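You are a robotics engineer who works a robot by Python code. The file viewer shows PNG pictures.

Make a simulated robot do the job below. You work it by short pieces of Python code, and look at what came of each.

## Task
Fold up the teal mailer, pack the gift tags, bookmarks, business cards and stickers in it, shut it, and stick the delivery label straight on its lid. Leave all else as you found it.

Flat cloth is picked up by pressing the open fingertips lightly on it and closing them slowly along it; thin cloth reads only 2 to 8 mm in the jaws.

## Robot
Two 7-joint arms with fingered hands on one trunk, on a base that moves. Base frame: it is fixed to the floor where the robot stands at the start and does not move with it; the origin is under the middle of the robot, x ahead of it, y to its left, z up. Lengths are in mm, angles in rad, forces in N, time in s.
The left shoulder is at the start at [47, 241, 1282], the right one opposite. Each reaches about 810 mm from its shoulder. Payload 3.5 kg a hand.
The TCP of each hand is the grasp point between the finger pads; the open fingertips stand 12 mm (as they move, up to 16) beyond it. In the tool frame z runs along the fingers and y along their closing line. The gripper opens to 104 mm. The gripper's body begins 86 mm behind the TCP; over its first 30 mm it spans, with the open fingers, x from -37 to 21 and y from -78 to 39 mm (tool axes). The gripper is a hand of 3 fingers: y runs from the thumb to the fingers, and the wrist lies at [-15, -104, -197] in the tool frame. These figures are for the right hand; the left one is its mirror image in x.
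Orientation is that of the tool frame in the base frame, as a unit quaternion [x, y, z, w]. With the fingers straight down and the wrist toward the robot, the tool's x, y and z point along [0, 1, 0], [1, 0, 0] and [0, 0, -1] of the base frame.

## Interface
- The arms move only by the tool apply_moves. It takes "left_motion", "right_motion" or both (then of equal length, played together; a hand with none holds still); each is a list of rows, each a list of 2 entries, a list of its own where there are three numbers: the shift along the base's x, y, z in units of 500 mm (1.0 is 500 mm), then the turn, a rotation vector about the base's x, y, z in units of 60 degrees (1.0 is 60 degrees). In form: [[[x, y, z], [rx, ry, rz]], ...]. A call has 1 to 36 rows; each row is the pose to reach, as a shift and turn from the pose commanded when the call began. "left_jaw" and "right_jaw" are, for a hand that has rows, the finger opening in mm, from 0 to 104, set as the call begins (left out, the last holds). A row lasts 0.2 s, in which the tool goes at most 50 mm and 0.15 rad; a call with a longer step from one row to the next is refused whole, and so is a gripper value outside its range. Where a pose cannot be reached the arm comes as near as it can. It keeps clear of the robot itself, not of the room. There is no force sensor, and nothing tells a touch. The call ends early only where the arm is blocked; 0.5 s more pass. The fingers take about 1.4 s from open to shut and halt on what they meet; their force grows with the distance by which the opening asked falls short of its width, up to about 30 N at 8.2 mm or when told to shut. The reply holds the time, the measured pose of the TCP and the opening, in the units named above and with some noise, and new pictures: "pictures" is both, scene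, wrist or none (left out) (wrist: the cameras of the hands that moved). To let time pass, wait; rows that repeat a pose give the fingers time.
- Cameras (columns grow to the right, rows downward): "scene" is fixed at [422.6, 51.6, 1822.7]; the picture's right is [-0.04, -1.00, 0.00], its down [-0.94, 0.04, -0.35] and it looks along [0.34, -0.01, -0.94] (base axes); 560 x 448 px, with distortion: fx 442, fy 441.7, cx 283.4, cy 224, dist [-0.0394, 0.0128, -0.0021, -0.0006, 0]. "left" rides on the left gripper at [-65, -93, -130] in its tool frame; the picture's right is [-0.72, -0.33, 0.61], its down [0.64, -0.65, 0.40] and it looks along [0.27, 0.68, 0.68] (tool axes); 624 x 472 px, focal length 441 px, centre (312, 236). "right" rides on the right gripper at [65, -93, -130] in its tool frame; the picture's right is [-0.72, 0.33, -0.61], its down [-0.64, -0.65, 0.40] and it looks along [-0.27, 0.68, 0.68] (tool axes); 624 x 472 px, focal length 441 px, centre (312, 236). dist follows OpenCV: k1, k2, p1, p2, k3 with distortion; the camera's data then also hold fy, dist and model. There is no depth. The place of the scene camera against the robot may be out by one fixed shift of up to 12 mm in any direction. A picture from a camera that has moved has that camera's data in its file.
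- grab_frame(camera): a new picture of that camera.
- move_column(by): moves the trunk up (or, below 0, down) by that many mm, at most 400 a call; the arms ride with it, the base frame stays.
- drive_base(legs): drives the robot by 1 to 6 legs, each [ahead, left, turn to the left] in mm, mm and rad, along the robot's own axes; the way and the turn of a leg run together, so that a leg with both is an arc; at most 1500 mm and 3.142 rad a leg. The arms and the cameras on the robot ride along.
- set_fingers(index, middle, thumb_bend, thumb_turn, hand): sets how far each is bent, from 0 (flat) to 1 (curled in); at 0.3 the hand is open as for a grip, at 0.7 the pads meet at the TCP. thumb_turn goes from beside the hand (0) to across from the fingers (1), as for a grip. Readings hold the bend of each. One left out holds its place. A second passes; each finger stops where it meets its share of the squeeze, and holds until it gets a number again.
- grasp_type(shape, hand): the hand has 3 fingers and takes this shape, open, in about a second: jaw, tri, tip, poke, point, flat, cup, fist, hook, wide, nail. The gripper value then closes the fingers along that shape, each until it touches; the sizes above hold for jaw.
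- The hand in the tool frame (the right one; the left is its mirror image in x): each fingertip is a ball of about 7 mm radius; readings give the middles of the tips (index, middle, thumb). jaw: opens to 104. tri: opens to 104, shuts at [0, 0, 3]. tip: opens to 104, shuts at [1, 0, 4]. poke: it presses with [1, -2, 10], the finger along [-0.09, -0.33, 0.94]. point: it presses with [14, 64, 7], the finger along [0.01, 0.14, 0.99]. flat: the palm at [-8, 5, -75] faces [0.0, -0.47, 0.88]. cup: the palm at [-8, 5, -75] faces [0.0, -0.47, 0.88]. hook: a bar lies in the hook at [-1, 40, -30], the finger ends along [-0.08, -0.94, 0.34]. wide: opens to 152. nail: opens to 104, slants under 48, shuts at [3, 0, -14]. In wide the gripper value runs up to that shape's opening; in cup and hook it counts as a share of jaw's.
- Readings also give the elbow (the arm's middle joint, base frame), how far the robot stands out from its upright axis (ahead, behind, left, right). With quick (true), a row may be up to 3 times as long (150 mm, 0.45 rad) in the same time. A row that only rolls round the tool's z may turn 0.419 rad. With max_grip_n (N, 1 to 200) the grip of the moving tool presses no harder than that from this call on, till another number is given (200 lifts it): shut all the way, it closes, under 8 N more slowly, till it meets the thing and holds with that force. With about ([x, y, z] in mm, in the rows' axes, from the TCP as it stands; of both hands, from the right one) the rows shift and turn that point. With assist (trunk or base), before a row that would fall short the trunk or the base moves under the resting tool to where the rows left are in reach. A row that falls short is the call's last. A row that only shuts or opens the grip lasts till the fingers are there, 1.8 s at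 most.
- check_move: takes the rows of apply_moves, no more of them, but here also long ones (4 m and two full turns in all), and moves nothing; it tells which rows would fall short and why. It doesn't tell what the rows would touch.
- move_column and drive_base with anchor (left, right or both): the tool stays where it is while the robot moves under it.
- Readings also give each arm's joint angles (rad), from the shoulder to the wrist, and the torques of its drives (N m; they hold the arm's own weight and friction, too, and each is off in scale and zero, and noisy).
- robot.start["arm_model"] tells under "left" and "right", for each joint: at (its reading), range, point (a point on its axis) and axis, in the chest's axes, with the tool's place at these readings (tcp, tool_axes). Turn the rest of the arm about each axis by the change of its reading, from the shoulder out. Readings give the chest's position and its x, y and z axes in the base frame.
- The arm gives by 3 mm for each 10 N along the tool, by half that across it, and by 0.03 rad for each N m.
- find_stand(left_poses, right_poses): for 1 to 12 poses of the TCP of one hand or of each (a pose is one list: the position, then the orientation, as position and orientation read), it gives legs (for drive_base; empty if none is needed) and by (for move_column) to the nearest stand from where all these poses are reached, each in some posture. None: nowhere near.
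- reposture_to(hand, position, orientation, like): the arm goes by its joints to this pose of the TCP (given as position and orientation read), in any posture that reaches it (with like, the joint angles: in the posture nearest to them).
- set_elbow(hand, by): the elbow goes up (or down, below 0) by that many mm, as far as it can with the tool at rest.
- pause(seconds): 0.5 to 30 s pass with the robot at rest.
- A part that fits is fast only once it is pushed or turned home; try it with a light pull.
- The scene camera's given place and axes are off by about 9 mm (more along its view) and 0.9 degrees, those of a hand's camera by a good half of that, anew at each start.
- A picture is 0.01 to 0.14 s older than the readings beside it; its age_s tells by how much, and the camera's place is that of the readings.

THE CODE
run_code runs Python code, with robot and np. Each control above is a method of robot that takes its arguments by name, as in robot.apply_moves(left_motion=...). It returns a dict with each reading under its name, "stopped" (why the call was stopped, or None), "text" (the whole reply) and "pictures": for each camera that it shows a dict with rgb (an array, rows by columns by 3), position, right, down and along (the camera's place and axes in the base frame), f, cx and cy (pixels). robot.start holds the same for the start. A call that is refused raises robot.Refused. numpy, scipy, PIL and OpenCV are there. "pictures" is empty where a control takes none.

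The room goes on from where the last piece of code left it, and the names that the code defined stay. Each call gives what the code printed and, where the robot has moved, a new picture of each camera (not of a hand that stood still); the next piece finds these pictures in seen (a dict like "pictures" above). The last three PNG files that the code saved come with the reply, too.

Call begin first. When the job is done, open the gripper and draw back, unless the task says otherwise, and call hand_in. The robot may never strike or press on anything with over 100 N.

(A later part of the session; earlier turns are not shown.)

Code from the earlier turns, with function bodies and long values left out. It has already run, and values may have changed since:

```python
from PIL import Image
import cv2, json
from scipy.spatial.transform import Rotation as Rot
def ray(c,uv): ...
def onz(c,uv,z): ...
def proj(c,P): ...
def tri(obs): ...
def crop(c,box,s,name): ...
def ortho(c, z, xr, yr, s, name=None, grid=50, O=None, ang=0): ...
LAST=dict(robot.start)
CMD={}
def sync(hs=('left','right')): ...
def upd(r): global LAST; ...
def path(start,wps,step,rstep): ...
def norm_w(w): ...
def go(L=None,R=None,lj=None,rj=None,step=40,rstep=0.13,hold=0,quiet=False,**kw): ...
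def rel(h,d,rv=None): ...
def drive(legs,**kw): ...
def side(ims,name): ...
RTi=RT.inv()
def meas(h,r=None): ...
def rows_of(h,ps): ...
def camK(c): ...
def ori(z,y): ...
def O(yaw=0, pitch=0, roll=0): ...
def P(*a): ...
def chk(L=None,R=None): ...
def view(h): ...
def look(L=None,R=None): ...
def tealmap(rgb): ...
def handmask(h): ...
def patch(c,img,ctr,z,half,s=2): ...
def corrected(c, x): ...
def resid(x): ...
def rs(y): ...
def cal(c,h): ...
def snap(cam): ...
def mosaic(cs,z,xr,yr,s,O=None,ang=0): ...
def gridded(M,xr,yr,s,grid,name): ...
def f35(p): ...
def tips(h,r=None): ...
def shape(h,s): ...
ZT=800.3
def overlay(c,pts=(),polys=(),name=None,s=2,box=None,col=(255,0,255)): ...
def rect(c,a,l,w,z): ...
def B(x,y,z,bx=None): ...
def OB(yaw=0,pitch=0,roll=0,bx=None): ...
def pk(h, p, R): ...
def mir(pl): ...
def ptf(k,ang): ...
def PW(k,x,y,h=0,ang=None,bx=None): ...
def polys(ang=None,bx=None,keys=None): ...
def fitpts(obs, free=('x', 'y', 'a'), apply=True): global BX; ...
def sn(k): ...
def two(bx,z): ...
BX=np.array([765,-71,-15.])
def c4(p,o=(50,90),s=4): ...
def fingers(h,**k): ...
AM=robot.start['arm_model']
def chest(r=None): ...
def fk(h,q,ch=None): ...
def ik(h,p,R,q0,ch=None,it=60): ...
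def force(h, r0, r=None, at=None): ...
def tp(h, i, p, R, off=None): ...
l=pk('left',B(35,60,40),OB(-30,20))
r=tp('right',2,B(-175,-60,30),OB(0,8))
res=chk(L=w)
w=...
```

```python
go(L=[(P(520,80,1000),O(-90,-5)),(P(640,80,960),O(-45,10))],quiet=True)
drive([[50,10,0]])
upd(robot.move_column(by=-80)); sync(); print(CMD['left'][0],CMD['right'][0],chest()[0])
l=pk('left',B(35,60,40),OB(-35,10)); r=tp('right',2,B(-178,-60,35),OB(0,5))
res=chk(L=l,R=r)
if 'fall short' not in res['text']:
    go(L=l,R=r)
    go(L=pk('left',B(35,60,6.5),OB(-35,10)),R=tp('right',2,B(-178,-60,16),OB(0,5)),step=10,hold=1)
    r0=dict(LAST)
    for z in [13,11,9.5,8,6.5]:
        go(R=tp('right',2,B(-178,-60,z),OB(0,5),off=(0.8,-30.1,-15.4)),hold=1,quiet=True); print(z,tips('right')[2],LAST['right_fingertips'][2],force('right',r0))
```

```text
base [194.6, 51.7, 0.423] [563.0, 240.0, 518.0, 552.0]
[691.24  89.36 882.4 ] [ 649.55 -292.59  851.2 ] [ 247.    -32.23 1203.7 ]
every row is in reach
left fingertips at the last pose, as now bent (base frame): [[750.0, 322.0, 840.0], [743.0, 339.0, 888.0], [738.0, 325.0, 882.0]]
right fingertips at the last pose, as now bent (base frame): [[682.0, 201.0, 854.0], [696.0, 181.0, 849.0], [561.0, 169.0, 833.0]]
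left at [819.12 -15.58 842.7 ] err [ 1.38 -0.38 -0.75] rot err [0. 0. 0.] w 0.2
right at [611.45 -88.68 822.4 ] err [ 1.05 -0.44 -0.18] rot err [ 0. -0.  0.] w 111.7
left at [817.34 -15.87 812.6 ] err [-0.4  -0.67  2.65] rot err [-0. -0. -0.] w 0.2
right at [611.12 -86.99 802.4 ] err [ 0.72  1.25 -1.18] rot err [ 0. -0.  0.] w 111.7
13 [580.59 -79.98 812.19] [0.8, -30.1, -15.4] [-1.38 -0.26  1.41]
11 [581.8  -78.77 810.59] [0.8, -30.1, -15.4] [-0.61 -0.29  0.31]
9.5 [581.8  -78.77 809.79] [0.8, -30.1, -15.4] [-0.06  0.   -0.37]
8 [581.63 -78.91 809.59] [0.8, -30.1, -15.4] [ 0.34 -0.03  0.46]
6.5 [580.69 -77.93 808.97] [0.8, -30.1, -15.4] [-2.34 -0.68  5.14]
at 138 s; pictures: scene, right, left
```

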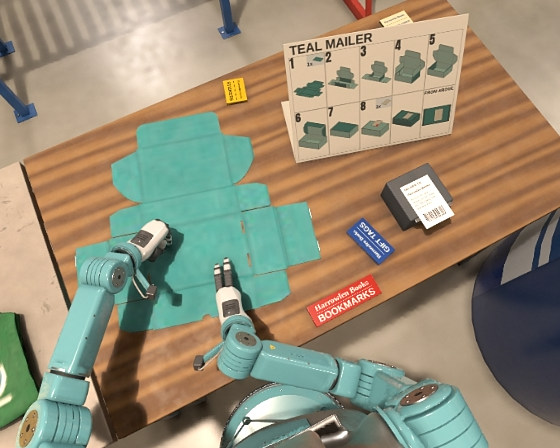

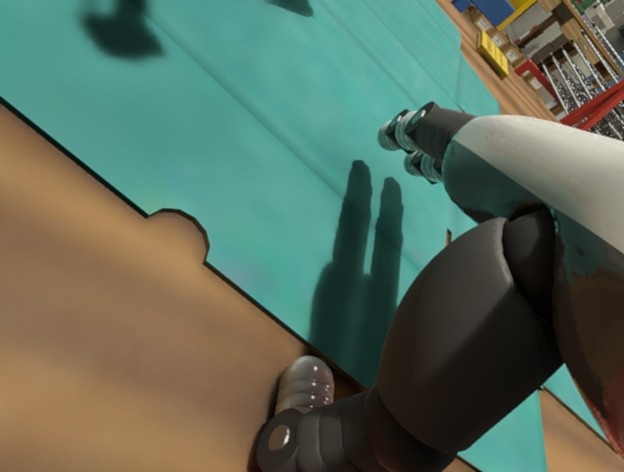

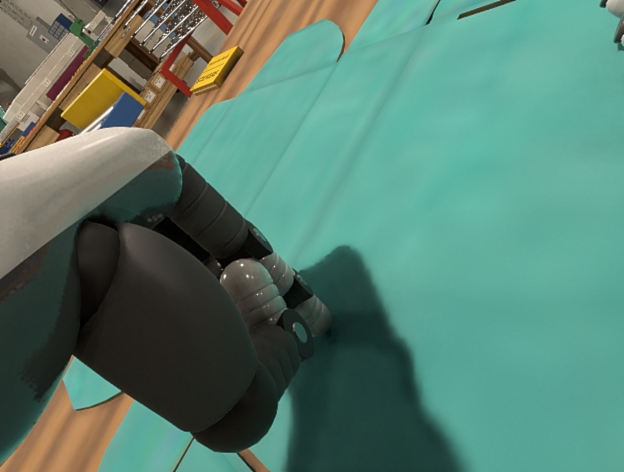

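```python
TN={'right':(0.8,-30.1,-15.4)}
for x in [-172,-167,-163,-159,-155]:
    go(R=tp('right',2,B(x,-60,7),OB(0,5),off=TN['right']),hold=1,quiet=True); F=force('right',r0); print(x,tips('right')[2],LAST['right_fingertips'][2],F,tips('left')[0])
    if np.linalg.norm(F[:2])>12:break
```

```text
-172 [587.55 -78.84 809.32] [0.8, -30.1, -15.4] [-4.08  0.37  6.56] [816.71 -18.21 810.47]
-167 [589.42 -81.39 808.13] [0.8, -30.1, -15.4] [-4.27  0.12  6.52] [817.02 -17.12 811.05]
-163 [592.18 -82.16 808.62] [0.8, -30.1, -15.4] [-4.32  0.97  4.35] [818.95 -18.99 809.99]
-159 [596.63 -83.76 808.27] [1.0, -30.7, -14.0] [-7.09  0.42  6.69] [819.69 -21.87 811.38]
-155 [601.33 -83.81 807.57] [1.0, -30.7, -14.0] [-7.63  0.8   7.13] [817.97 -20.37 811.25]
at 142 s; pictures: scene, right
```

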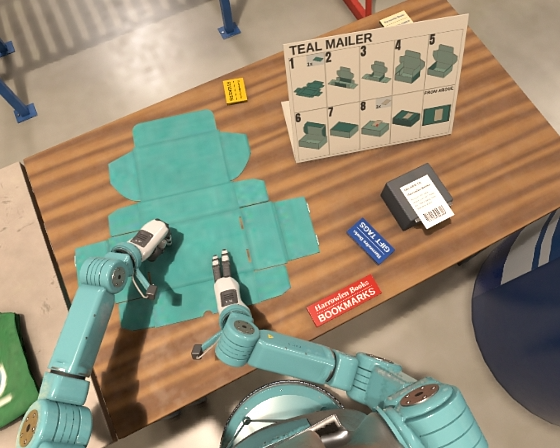

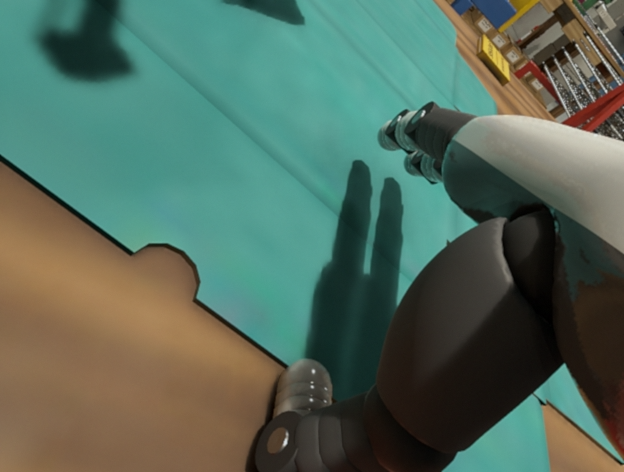

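```python
ims=[]
for x,z in [(-155,10),(-154.5,14),(-154,19),(-152.5,26)]:
    go(R=tp('right',2,B(x,-60,z),OB(0,5),off=TN['right']),hold=1,quiet=True); F=force('right',r0); print(x,tips('right')[2],LAST['right_fingertips'][2],F,tips('left')[0])
    ims.append(snap('right')['rgb'][200:472,100:400])
side(ims,'a.png')
```

```text
-155 [601.44 -84.72 807.92] [1.0, -30.7, -14.0] [-3.98  0.21  0.9 ] [815.47 -16.43 809.97]
-154.5 [602.61 -84.49 810.73] [1.0, -30.7, -14.0] [-2.78 -0.06 -1.46] [815.47 -16.43 809.97]
-154 [603.76 -84.11 818.48] [1.6, -30.1, -15.0] [-0.96 -0.5   0.28] [816.92 -16.59 810.24]
-152.5 [607.74 -83.84 824.58] [1.6, -30.1, -15.0] [-0.97 -0.36  0.31] [816.64 -16.23 809.85]
at 145 s; pictures: scene, right, a.png
```

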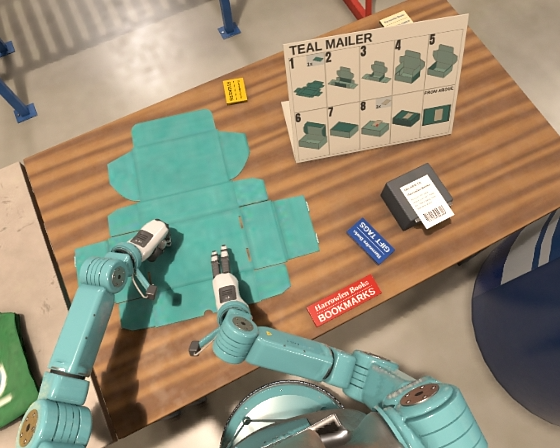

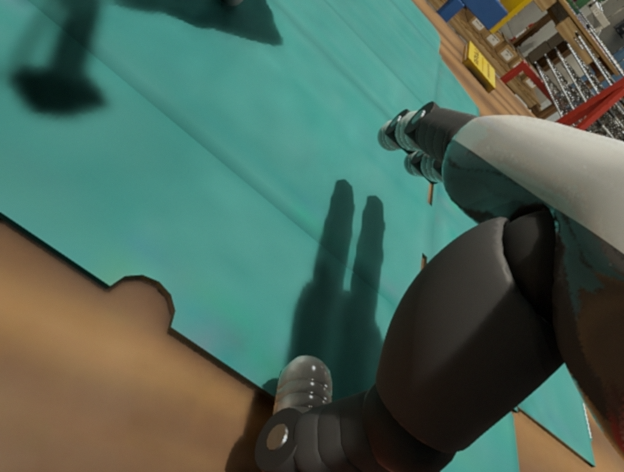

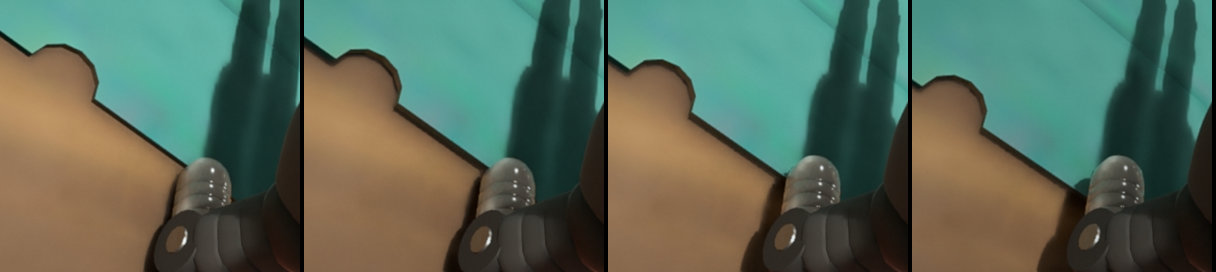

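```python
go(L=pk('left',B(0,120,90),OB(-35,5)),R=tp('right',2,B(-230,-90,60),OB(0,15),off=TN['right']),quiet=True)
cl,cr,cs=snap('left'),snap('right'),snap('scene')
crop(cr,(0,100,400,420),3,'a.png'); overlay(cs,[],polys(),'b.png',4,(50,90,340,350));
```

```text
at 146 s; pictures: scene, right, left, a.png, b.png
```

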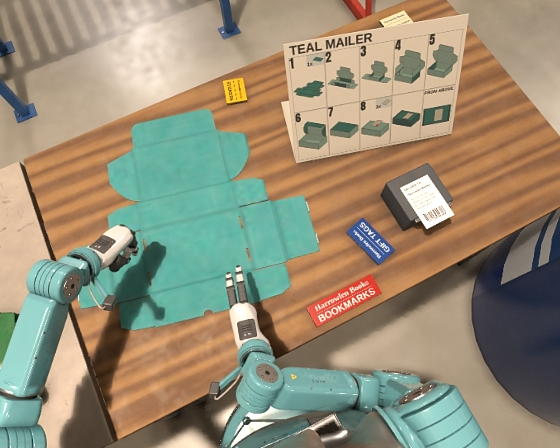

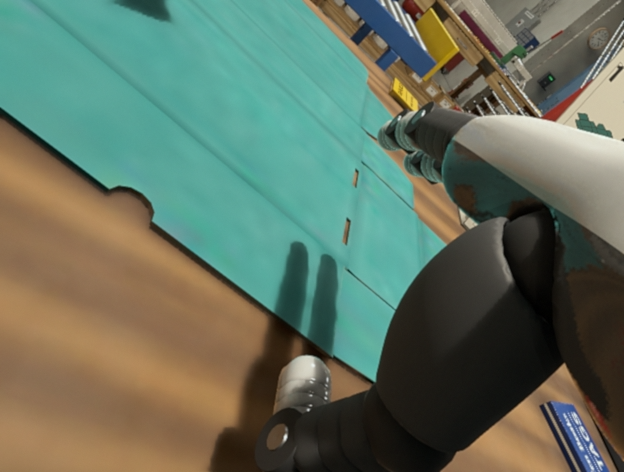

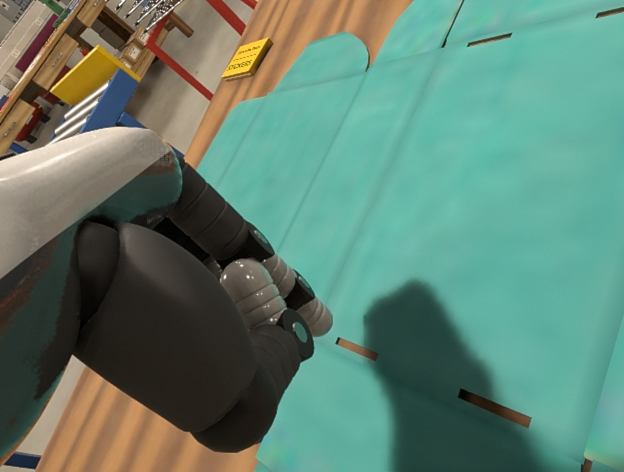

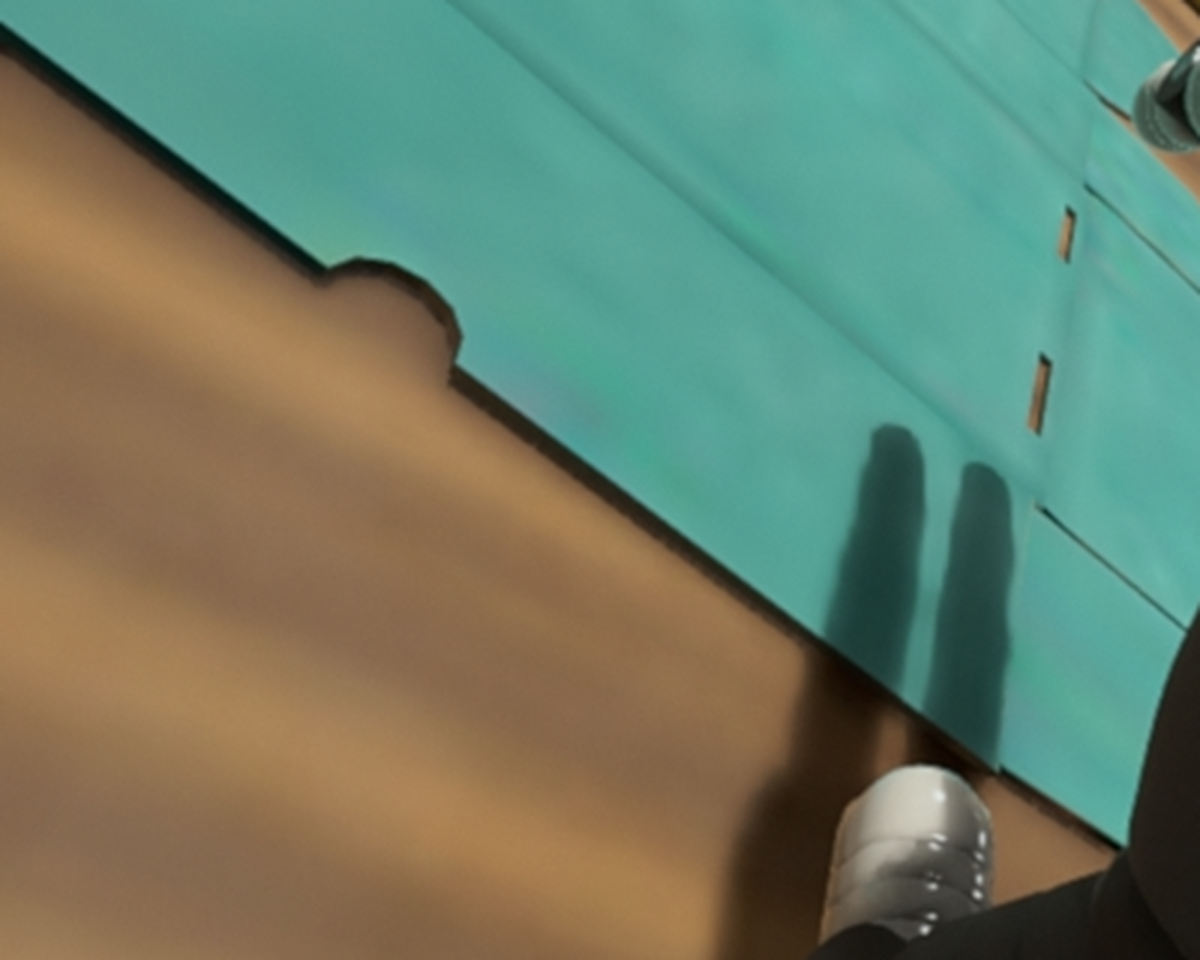

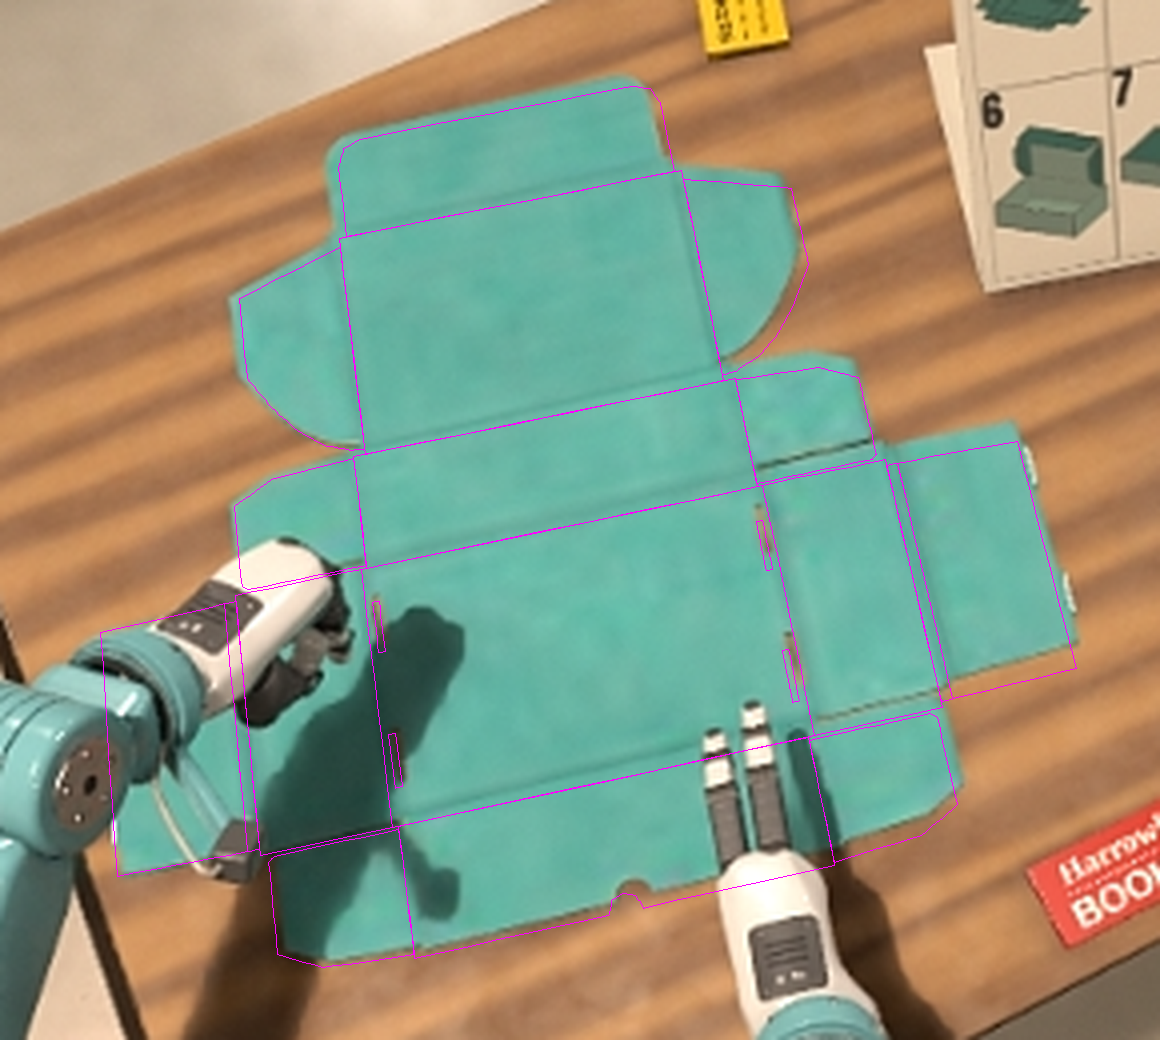

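```python
def slots(c,maxd=14):
    # centroids of the visible slots near their predicted places
    t=tealmap(c['rgb']); m=(t<0.5).astype(np.uint8)
    n,lab,st,cen=cv2.connectedComponentsWithStats(m,connectivity=8); out=[]
    for sx in (1,-1):
        for sy in (1,-1):
            Q=PW('base',42.5*sx,119.5*sy); best=None
            for i in range(1,n):
                if st[i,4]<12 or st[i,4]>1500 or st[i,0]==0 or st[i,1]==0 or st[i,0]+st[i,2]>=m.shape[1] or st[i,1]+st[i,3]>=m.shape[0]: continue
                ys,xs=np.nonzero(lab==i)
                W=np.array([onz(c,(a,b),ZT+1.4)[:2] for a,b in zip(xs[::2],ys[::2])])
                e=Rot.from_euler('z',BX[2],degrees=True).apply([1,0,0])[:2]; s=W@e; f=np.array([-e[1],e[0]])
                mid=e*(s.max()+s.min())/2+f*np.mean(W@f)
                d=np.linalg.norm(mid-Q[:2])
                if d<maxd and 26<np.ptp(s)<40 and (best is None or d<best[0]): best=(d,proj(c,P(*mid,ZT+1))[0])
            if best: out.append((c,best[1],'base',42.5*sx,119.5*sy))
    return out
o=slots(cl)+slots(cr); print(len(o)); fitpts(o)
overlay(cr,[],polys(),'a.png',2);
```

```text
5
{'x': np.float64(773.0), 'y': np.float64(-70.0), 'a': np.float64(-12.4)} res [1.3 1.5 0.4 1.3 1. ]
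at 146 s; pictures: a.png
```

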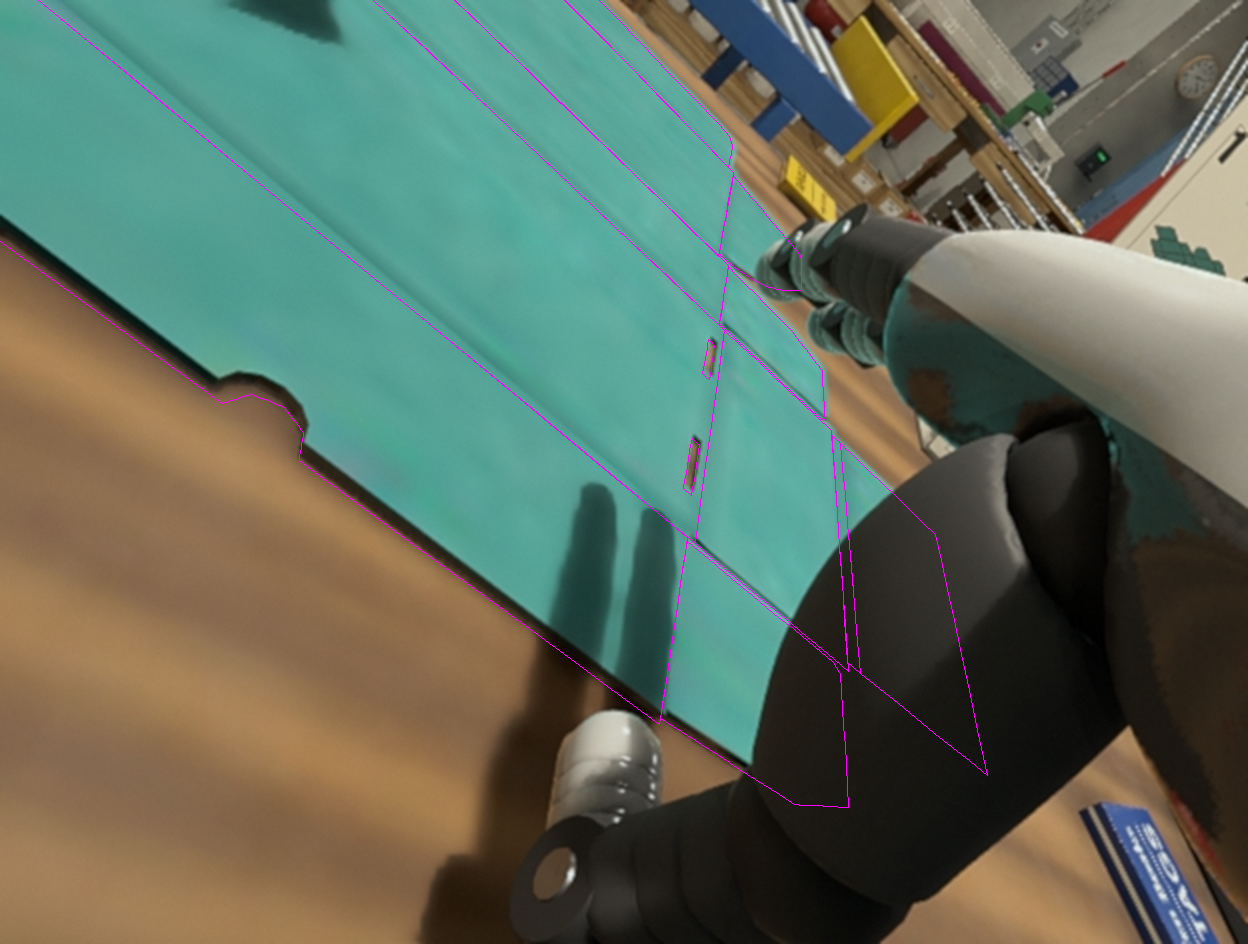

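```python
def TH_(h,x,y,z,R): return tp(h,2,B(x,y,z),R,off=TN[h])
Rr=OB(0,18)
l=pk('left',B(55,-25,40),OB(-55,10)); r=TH_('right',-176,-35,30,Rr)
res=chk(L=l,R=r)
if 'fall short' not in res['text']:
    go(L=l,R=r)
    go(L=pk('left',B(55,-25,5.5),OB(-55,10)),R=TH_('right',-176,-35,14,Rr),step=10,hold=1)
    r0=dict(LAST); ims=[]
    def toB(p): return np.r_[Rot.from_euler('z',-BX[2],degrees=True).apply(P(p[0]-BX[0],p[1]-BX[1],0))[:2],p[2]-ZT]
    for x,z in [(-176,7.5),(-168,7.5),(-164,7.5),(-161,7.5),(-161,13),(-160,20),(-157.5,30),(-153,41)]:
        go(R=TH_('right',x,-35,z,Rr),hold=1,quiet=True); F=force('right',r0); print(x,z,toB(tips('right')[2]),LAST['right_fingertips'][2],F,toB(tips('left')[0]))
        ims.append(snap('right')['rgb'][200:472,100:400])
    Image.fromarray(np.vstack([np.hstack(ims[:4]),np.hstack(ims[4:])])).save('a.png')
```

```text
every row is in reach
left fingertips at the last pose, as now bent (base frame): [[791.0, 244.0, 839.0], [789.0, 261.0, 888.0], [780.0, 249.0, 882.0]]
right fingertips at the last pose, as now bent (base frame): [[693.0, 229.0, 867.0], [709.0, 209.0, 864.0], [580.0, 194.0, 822.0]]
left at [ 822.67 -105.13  844.1 ] err [-0.33 -0.18  0.65] rot err [-0.  0. -0.] w 0.2
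right at [641.01 -71.83 815.8 ] err [14.96  2.5  -9.16] rot err [0.01 0.03 0.  ] w 111.6
left at [ 823.61 -103.8   825.7 ] err [ 0.61  1.15 16.75] rot err [-0.    0.01 -0.  ] w 0.2
right at [639.17 -70.55 803.  ] err [13.13  3.78 -5.96] rot err [0.01 0.03 0.  ] w 111.0
-176 7.5 [-163.31  -28.68    7.87] [0.1, -28.4, -15.4] [-1.53  0.26 10.09] [ 53.9  -25.98  22.05]
-168 7.5 [-156.35  -27.77    9.91] [0.1, -28.4, -15.4] [-5.96  0.87 11.09] [ 52.9  -24.94  23.75]
-164 7.5 [-152.1   -28.51   10.01] [0.1, -28.4, -15.4] [-6.54  1.32 10.21] [ 52.98 -25.06  23.75]
-161 7.5 [-150.8   -28.06   11.26] [0.0, -28.4, -16.7] [-6.72  1.69 10.64] [ 52.89 -24.94  23.85]
-161 13 [-148.84  -28.01    9.6 ] [0.8, -29.8, -15.8] [-1.89  1.51  1.01] [ 54.03 -25.39  22.55]
-160 20 [-147.51  -28.94   11.71] [1.1, -30.4, -14.4] [ 2.38  0.14 -6.67] [ 54.65 -24.4   22.95]
-157.5 30 [-145.57  -29.47   21.15] [1.1, -30.4, -14.4] [ 2.5   0.2  -6.97] [ 54.55 -24.38  22.75]
-153 41 [-141.21  -30.1    32.45] [1.1, -30.4, -14.4] [ 3.27  0.57 -7.47] [ 54.59 -24.18  22.65]
at 153 s; pictures: scene, right, left, a.png
```

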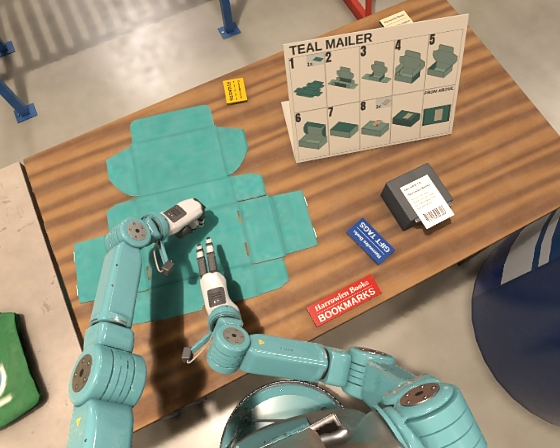

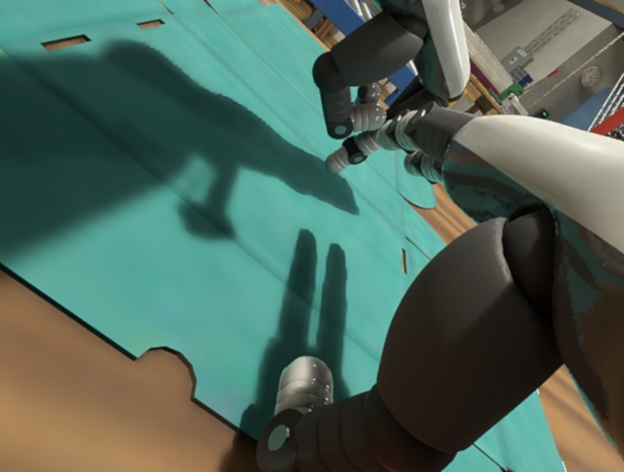

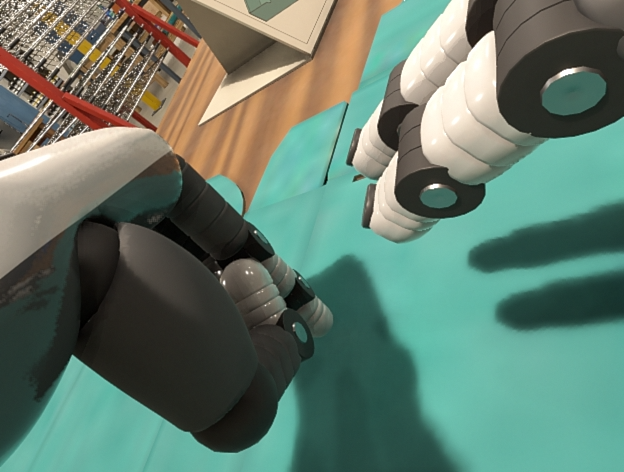

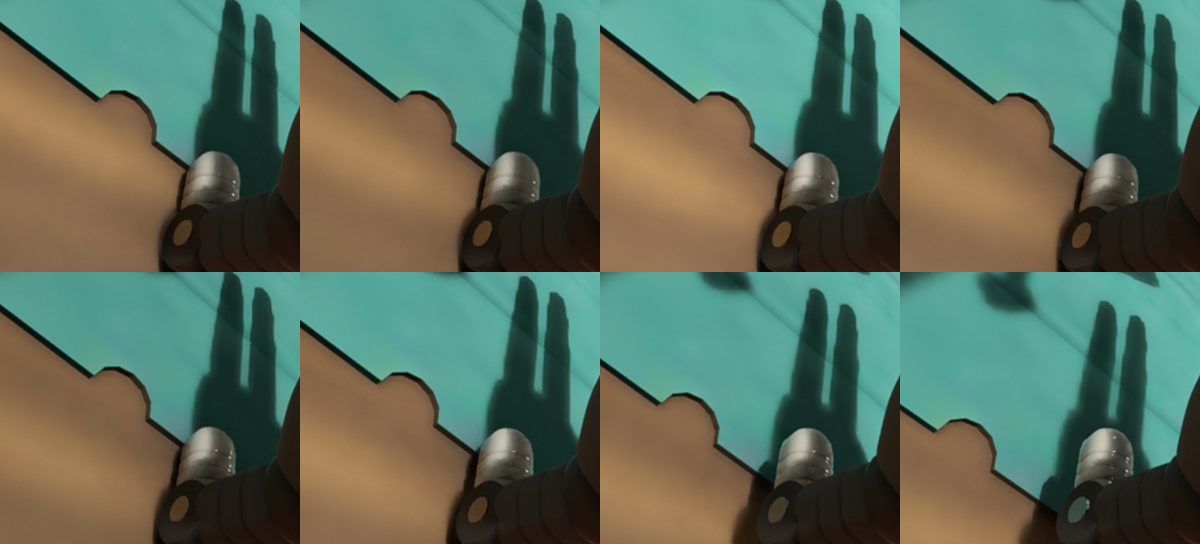

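```python
NORMAL=set(robot.start.keys())
LOG=[]
def go(L=None,R=None,lj=None,rj=None,step=40,rstep=0.13,hold=0,quiet=True,free=False,**kw):
    Pp={}
    if L is None and lj is not None: L=CMD['left']
    if R is None and rj is not None: R=CMD['right']
    for h,w in (('left',norm_w(L)),('right',norm_w(R))):
        if w is not None: Pp[h]=path(CMD[h],w,step,rstep)
    n=max(len(v) for v in Pp.values())+hold
    for h in Pp: Pp[h]+= [Pp[h][-1]]*(n-len(Pp[h]))
    for i in range(0,n,36):
        a=dict(kw)
        for h in Pp: a[h+'_motion']=rows_of(h,Pp[h][i:i+36])
        if i==0:
            if lj is not None:a['left_jaw']=lj
            if rj is not None:a['right_jaw']=rj
        r=upd(robot.apply_moves(**a)); LOG.append(r['text'])
        extra={k:v for k,v in r.items() if k not in NORMAL and 'allow a turn' not in k}
        if extra: print('EXTRA',extra)
        if r.get('stopped') or any('short' in str(k)+str(v) for k,v in extra.items()):
            for h in Pp: print(h,'at',meas(h)[0],'target',Pp[h][i:i+36][-1][0],LAST[h+'_joint angles'])
            sync(Pp.keys()); raise RuntimeError('move ended early')
        for h in Pp: CMD[h]=Pp[h][i:i+36][-1]
    redo={}
    for h in Pp:
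        p,Rr=meas(h); e=p-CMD[h][0]; er=(Rr*CMD[h][1].inv()).as_rotvec()
        big=np.linalg.norm(e)>4.5 or np.linalg.norm(er)>0.025
        if big or not quiet: print('OFF' if big else '',h,'at',p,'err',e,'rot err',np.round(er,3),'w',LAST[h+'_grip_width'])
        if free and (np.linalg.norm(e)>2.5 or np.linalg.norm(er)>0.015): redo[h]=CMD[h]; CMD[h]=(p,Rr)
    if redo: go(L=redo.get('left'),R=redo.get('right'),hold=1)
    return True
def ok(L=None,R=None,step=40,rstep=0.13):
    Pp={h:path(CMD[h],norm_w(w),100,0.35) for h,w in (('left',L),('right',R)) if w is not None}
    n=max(len(v) for v in Pp.values())
    if n>36: Pp={h:norm_w(w) for h,w in (('left',L),('right',R)) if w is not None}; n=max(len(v) for v in Pp.values())
    r=robot.check_move(**{h+'_motion':rows_of(h,v+[v[-1]]*(n-len(v))) for h,v in Pp.items()})
    bad=[(k,v) for k,v in r.items() if 'short' in k]
    for b in bad: print(b)
    return not bad
def mv(L=None,R=None,**k):
    if not ok(L,R): raise RuntimeError('not in reach')
    k.setdefault('free',True)
    return go(L=L,R=R,**k)
sync()
print(LAST['right_joint angles'],LAST['left_joint angles'])
mv(L=pk('left',B(10,100,90),OB(-40,0)),R=TH_('right',-165,-60,70,OB(0,5)),quiet=False)
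cl,cr=snap('left'),snap('right'); BX=BX+[12,-3,0]
o=slots(cl)+slots(cr); print(len(o)); fitpts(o)
overlay(cr,[],polys(),'a.png',2);
```

```text
[0.349, 0.086, -0.897, 1.899, -0.597, -1.518, 1.031] [1.267, -0.213, -1.007, 0.244, 1.607, -0.796, -1.143]
 left at [805.08  25.44 892.2 ] err [-0.77 -1.29 -1.3 ] rot err [ 0. -0.  0.] w 0.2
 right at [ 630.83 -101.37  858.9 ] err [ 1.42 -0.7   1.32] rot err [-0. -0.  0.] w 111.8
6
{'x': np.float64(788.1), 'y': np.float64(-73.2), 'a': np.float64(-12.8)} res [1.7 0.6 1.1 0.6 1.  1.7]
at 154 s; pictures: scene, right, left, a.png
```

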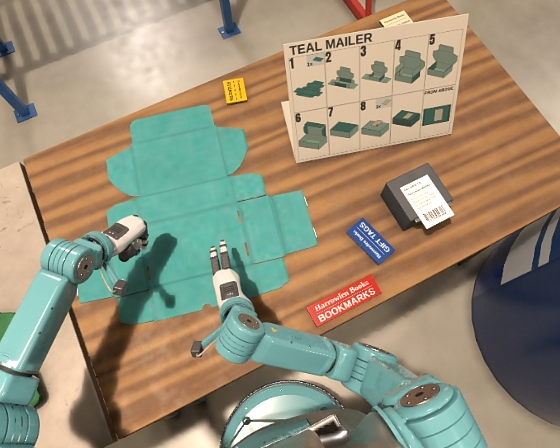

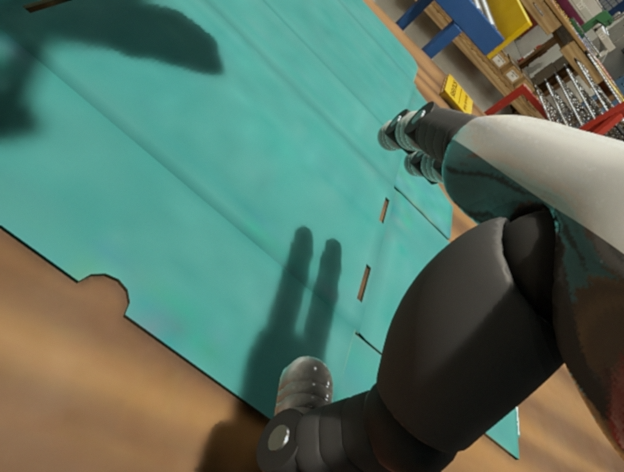

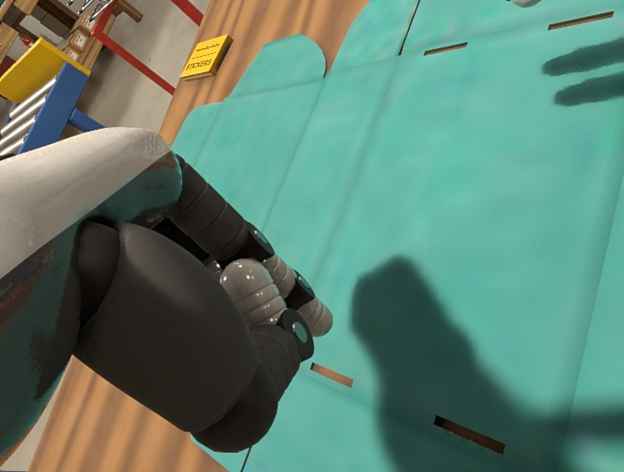

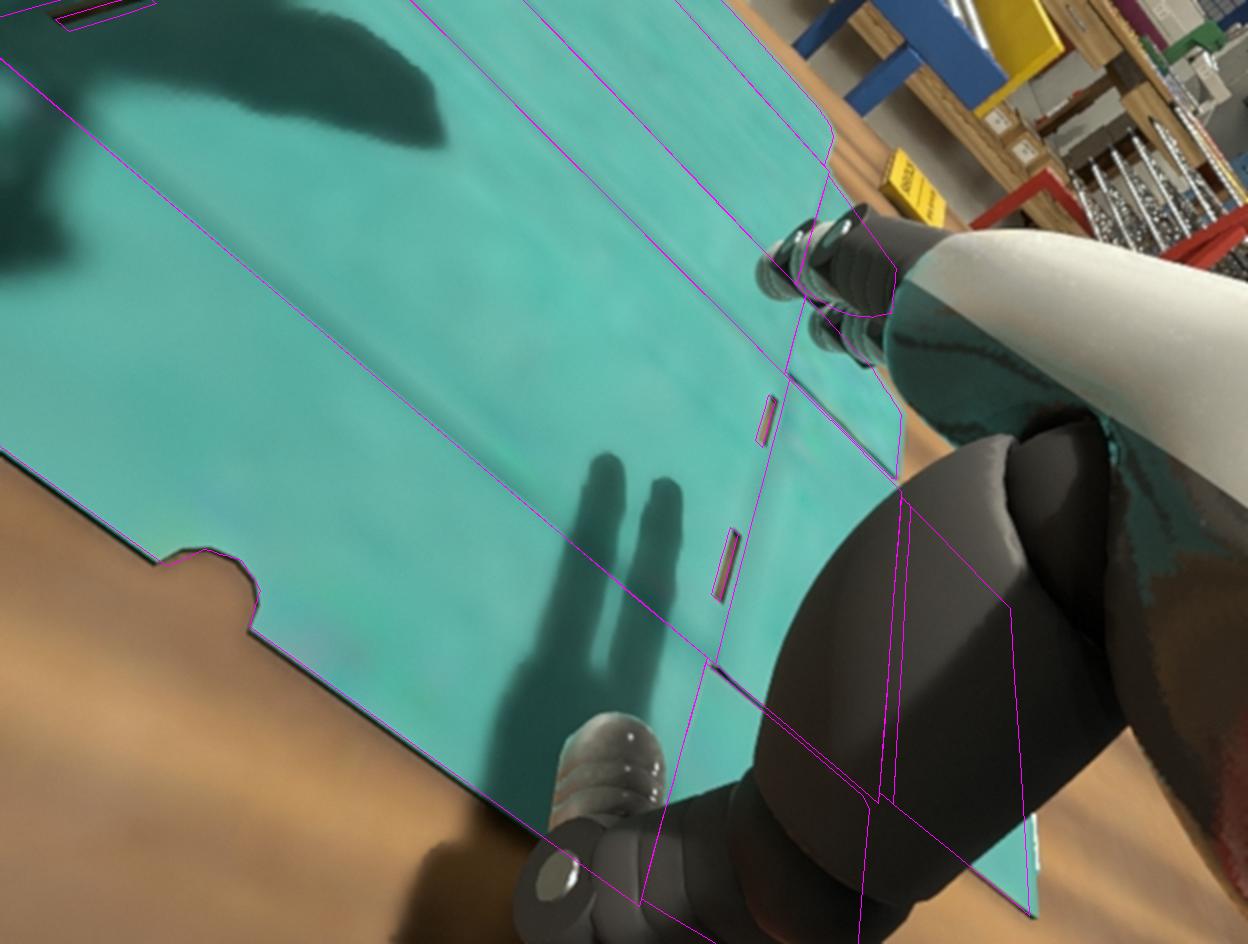

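```python
mv(L=rel('left',(-40,60,60)),R=rel('right',(0,-150,100)))
shape('right','poke')
upd(robot.move_column(by=-50)); sync()
def two(bx,z,x=86): return pk('left',B(x,250,z,bx),OB(0,10,0,bx)),pk('right',B(x,-250,z,bx),OB(15,5,0,bx))
l,r=two(BX,40,92); mv(L=l,R=r,quiet=False)
r0=dict(LAST)
l,r=two(BX,7,92); go(L=l,R=r,step=10,hold=1); print(toB(tips('left')[0]),toB(tips('right')[0]),force('left',r0),force('right',r0))
T=np.array([690,-70,0.])
W=[two(BX,7,82)]+[two(BX+(T-BX)*t,7,82) for t in np.linspace(0,1,13)[1:]]
go(L=[w[0] for w in W],R=[w[1] for w in W],hold=1); print(tips('left')[0],tips('right')[0],force('left',r0),force('right',r0))
l,r=two(T,60,92); go(L=l,R=r); BX=T
overlay(snap('scene'),[],polys(),'a.png',4,(50,90,340,380));
```

```text
left at [933.22 152.85 843.1 ] err [ 0.12  0.62 -0.35] rot err [-0.    0.   -0.01] w 0.2
 right at [ 821.96 -338.71  844.3 ] err [-0.25  0.71  0.81] rot err [-0.01  0.    0.  ] w 0.0
[ 91.21 250.57   6.94] [  91.56 -250.73    6.09] [ 2.83 -0.06  1.03] [ 1.06 -0.76  2.85]
[776.09 182.62 809.03] [ 773.08 -318.77  808.04] [ 0.13 -2.04  5.49] [ 1.11 -1.03  3.14]
at 167 s; pictures: scene, right, left, a.png
```

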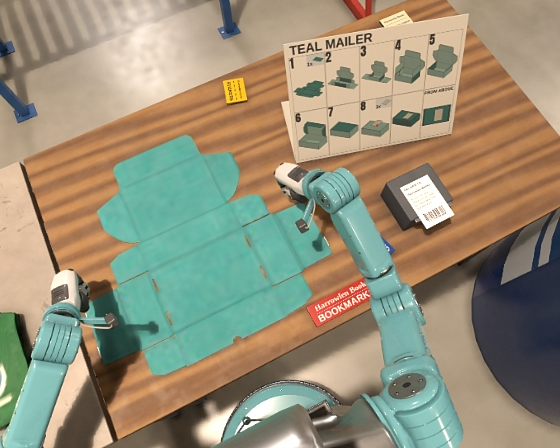

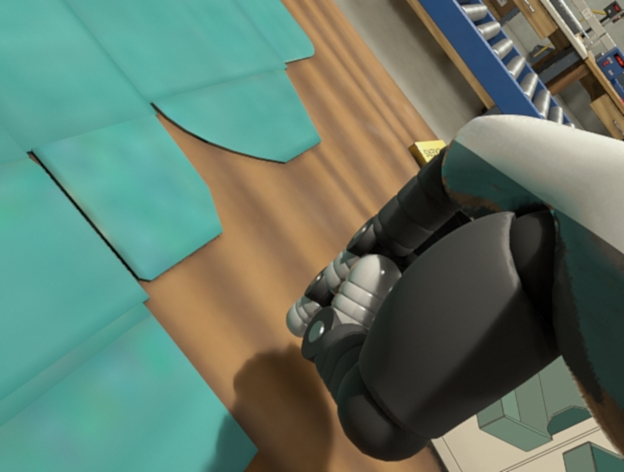

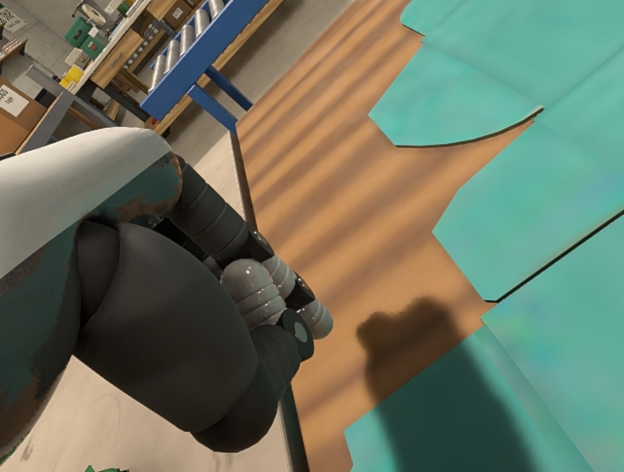

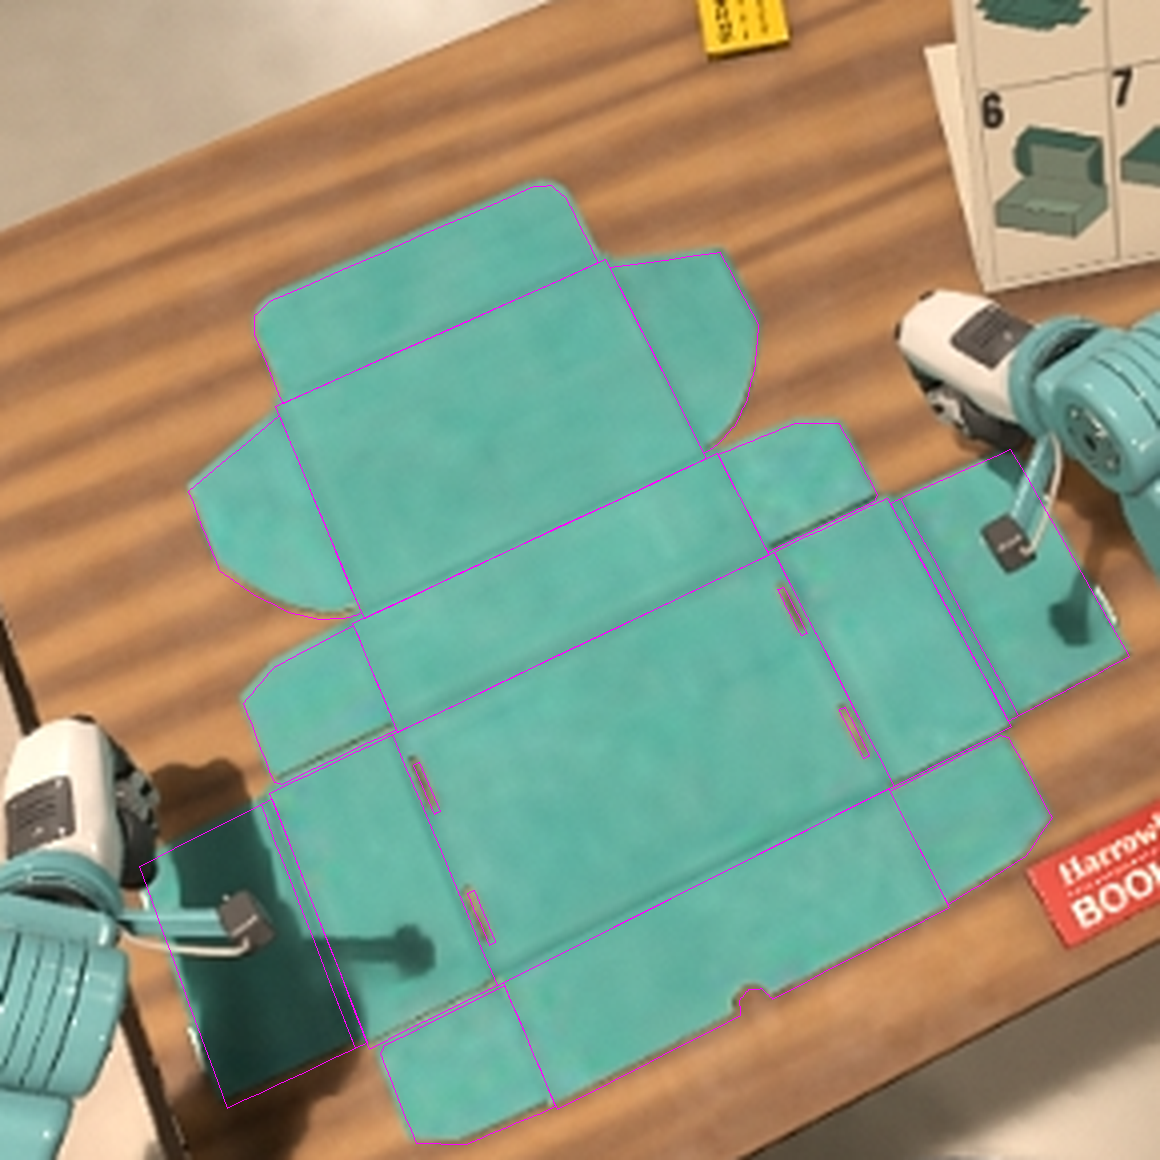

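```python
mv(L=(P(720,120,900),O(-30,5)),R=(P(680,-220,900),O(0,5)))
drive([[-60,-37,0]])
def thumbnail(h):
    shape(h,'nail'); go(**{h[0]+'j':44},max_grip_n=200); upd(robot.set_fingers(hand=h,index=0,middle=0)); upd(robot.pause(seconds=1)); TN[h]=tuple(LAST[h+'_fingertips'][2]); print(h,LAST[h+'_fingertips'])
thumbnail('right')
def refit(cams=('left','right'),**k):
    o=[]
    for h in cams: o+=slots(snap(h),**k)
    if len(o)>=2: fitpts(o)
    else: print('too few slots',len(o))
mv(L=pk('left',B(10,100,90),OB(-40,0)),R=TH_('right',-176,-60,70,OB(0,5)))
refit()
Rr=OB(0,18)
mv(L=pk('left',B(55,0,35),OB(-55,10)),R=TH_('right',-176,-30,25,Rr),quiet=False)
go(L=pk('left',B(55,0,5.5),OB(-55,10)),R=TH_('right',-176,-30,14,Rr),step=10,hold=1)
r0=dict(LAST); ims=[]
for x,z in [(-176,7.5),(-168,7.5),(-164,7.5),(-161,7.5),(-161,13),(-160,20),(-157.5,30),(-153,41)]:
    go(R=TH_('right',x,-30,z,Rr),hold=1); F=force('right',r0); print(x,z,toB(tips('right')[2]),LAST['right_fingertips'][2],F,toB(tips('left')[0]))
    ims.append(snap('right')['rgb'][200:472,100:400])
Image.fromarray(np.vstack([np.hstack(ims[:4]),np.hstack(ims[4:])])).save('a.png')
```

```text
base [157.0, -4.2, 0.425] [562.0, 240.0, 505.0, 364.0]
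right [[9.9, 87.6, -17.9], [-10.3, 70.1, -6.6], [2.2, -29.0, -14.6]]
{'x': np.float64(693.6), 'y': np.float64(-70.5), 'a': np.float64(-0.1)} res [0.5 1.5 0.3 0.9 0.8]
 left at [751.55 -70.93 837.2 ] err [ 1.59 -1.94 -1.25] rot err [-0.  0.  0.] w 0.2
 right at [ 548.93 -101.16  819.5 ] err [-0.76  1.33 -0.88] rot err [-0.    0.    0.01] w 111.9
-176 7.5 [-175.87  -31.05    7.48] [0.8, -29.9, -14.6] [-0.2  -0.28  2.91] [54.2  -0.55  8.99]
-168 7.5 [-169.54  -32.29    8.35] [1.1, -29.8, -14.9] [-1.43  0.41  1.95] [54.04  0.39  8.6 ]
-164 7.5 [-166.11  -30.32    8.6 ] [1.1, -29.8, -14.9] [-3.   -0.63  4.36] [54.35  1.06  8.51]
-161 7.5 [-163.81  -29.61    7.8 ] [1.1, -29.8, -14.9] [-5.33 -0.59  3.02] [54.96 -1.92 10.04]
-161 13 [-164.11  -29.8     9.94] [2.4, -31.0, -14.9] [-3.15  0.62 -0.88] [58.01 -2.68  9.71]
-160 20 [-163.93  -30.09   17.1 ] [2.4, -31.0, -14.9] [-4.64 -0.3  -0.73] [55.6  -0.24 10.2 ]
-157.5 30 [-158.6   -30.28   29.47] [2.0, -30.3, -14.7] [-0.94 -0.05  0.45] [47.08  7.4  10.77]
-153 41 [-155.21  -30.06   39.97] [2.0, -30.3, -14.7] [-1.73 -0.45  0.93] [46.71  9.   11.42]
at 186 s; pictures: scene, right, left, a.png
```

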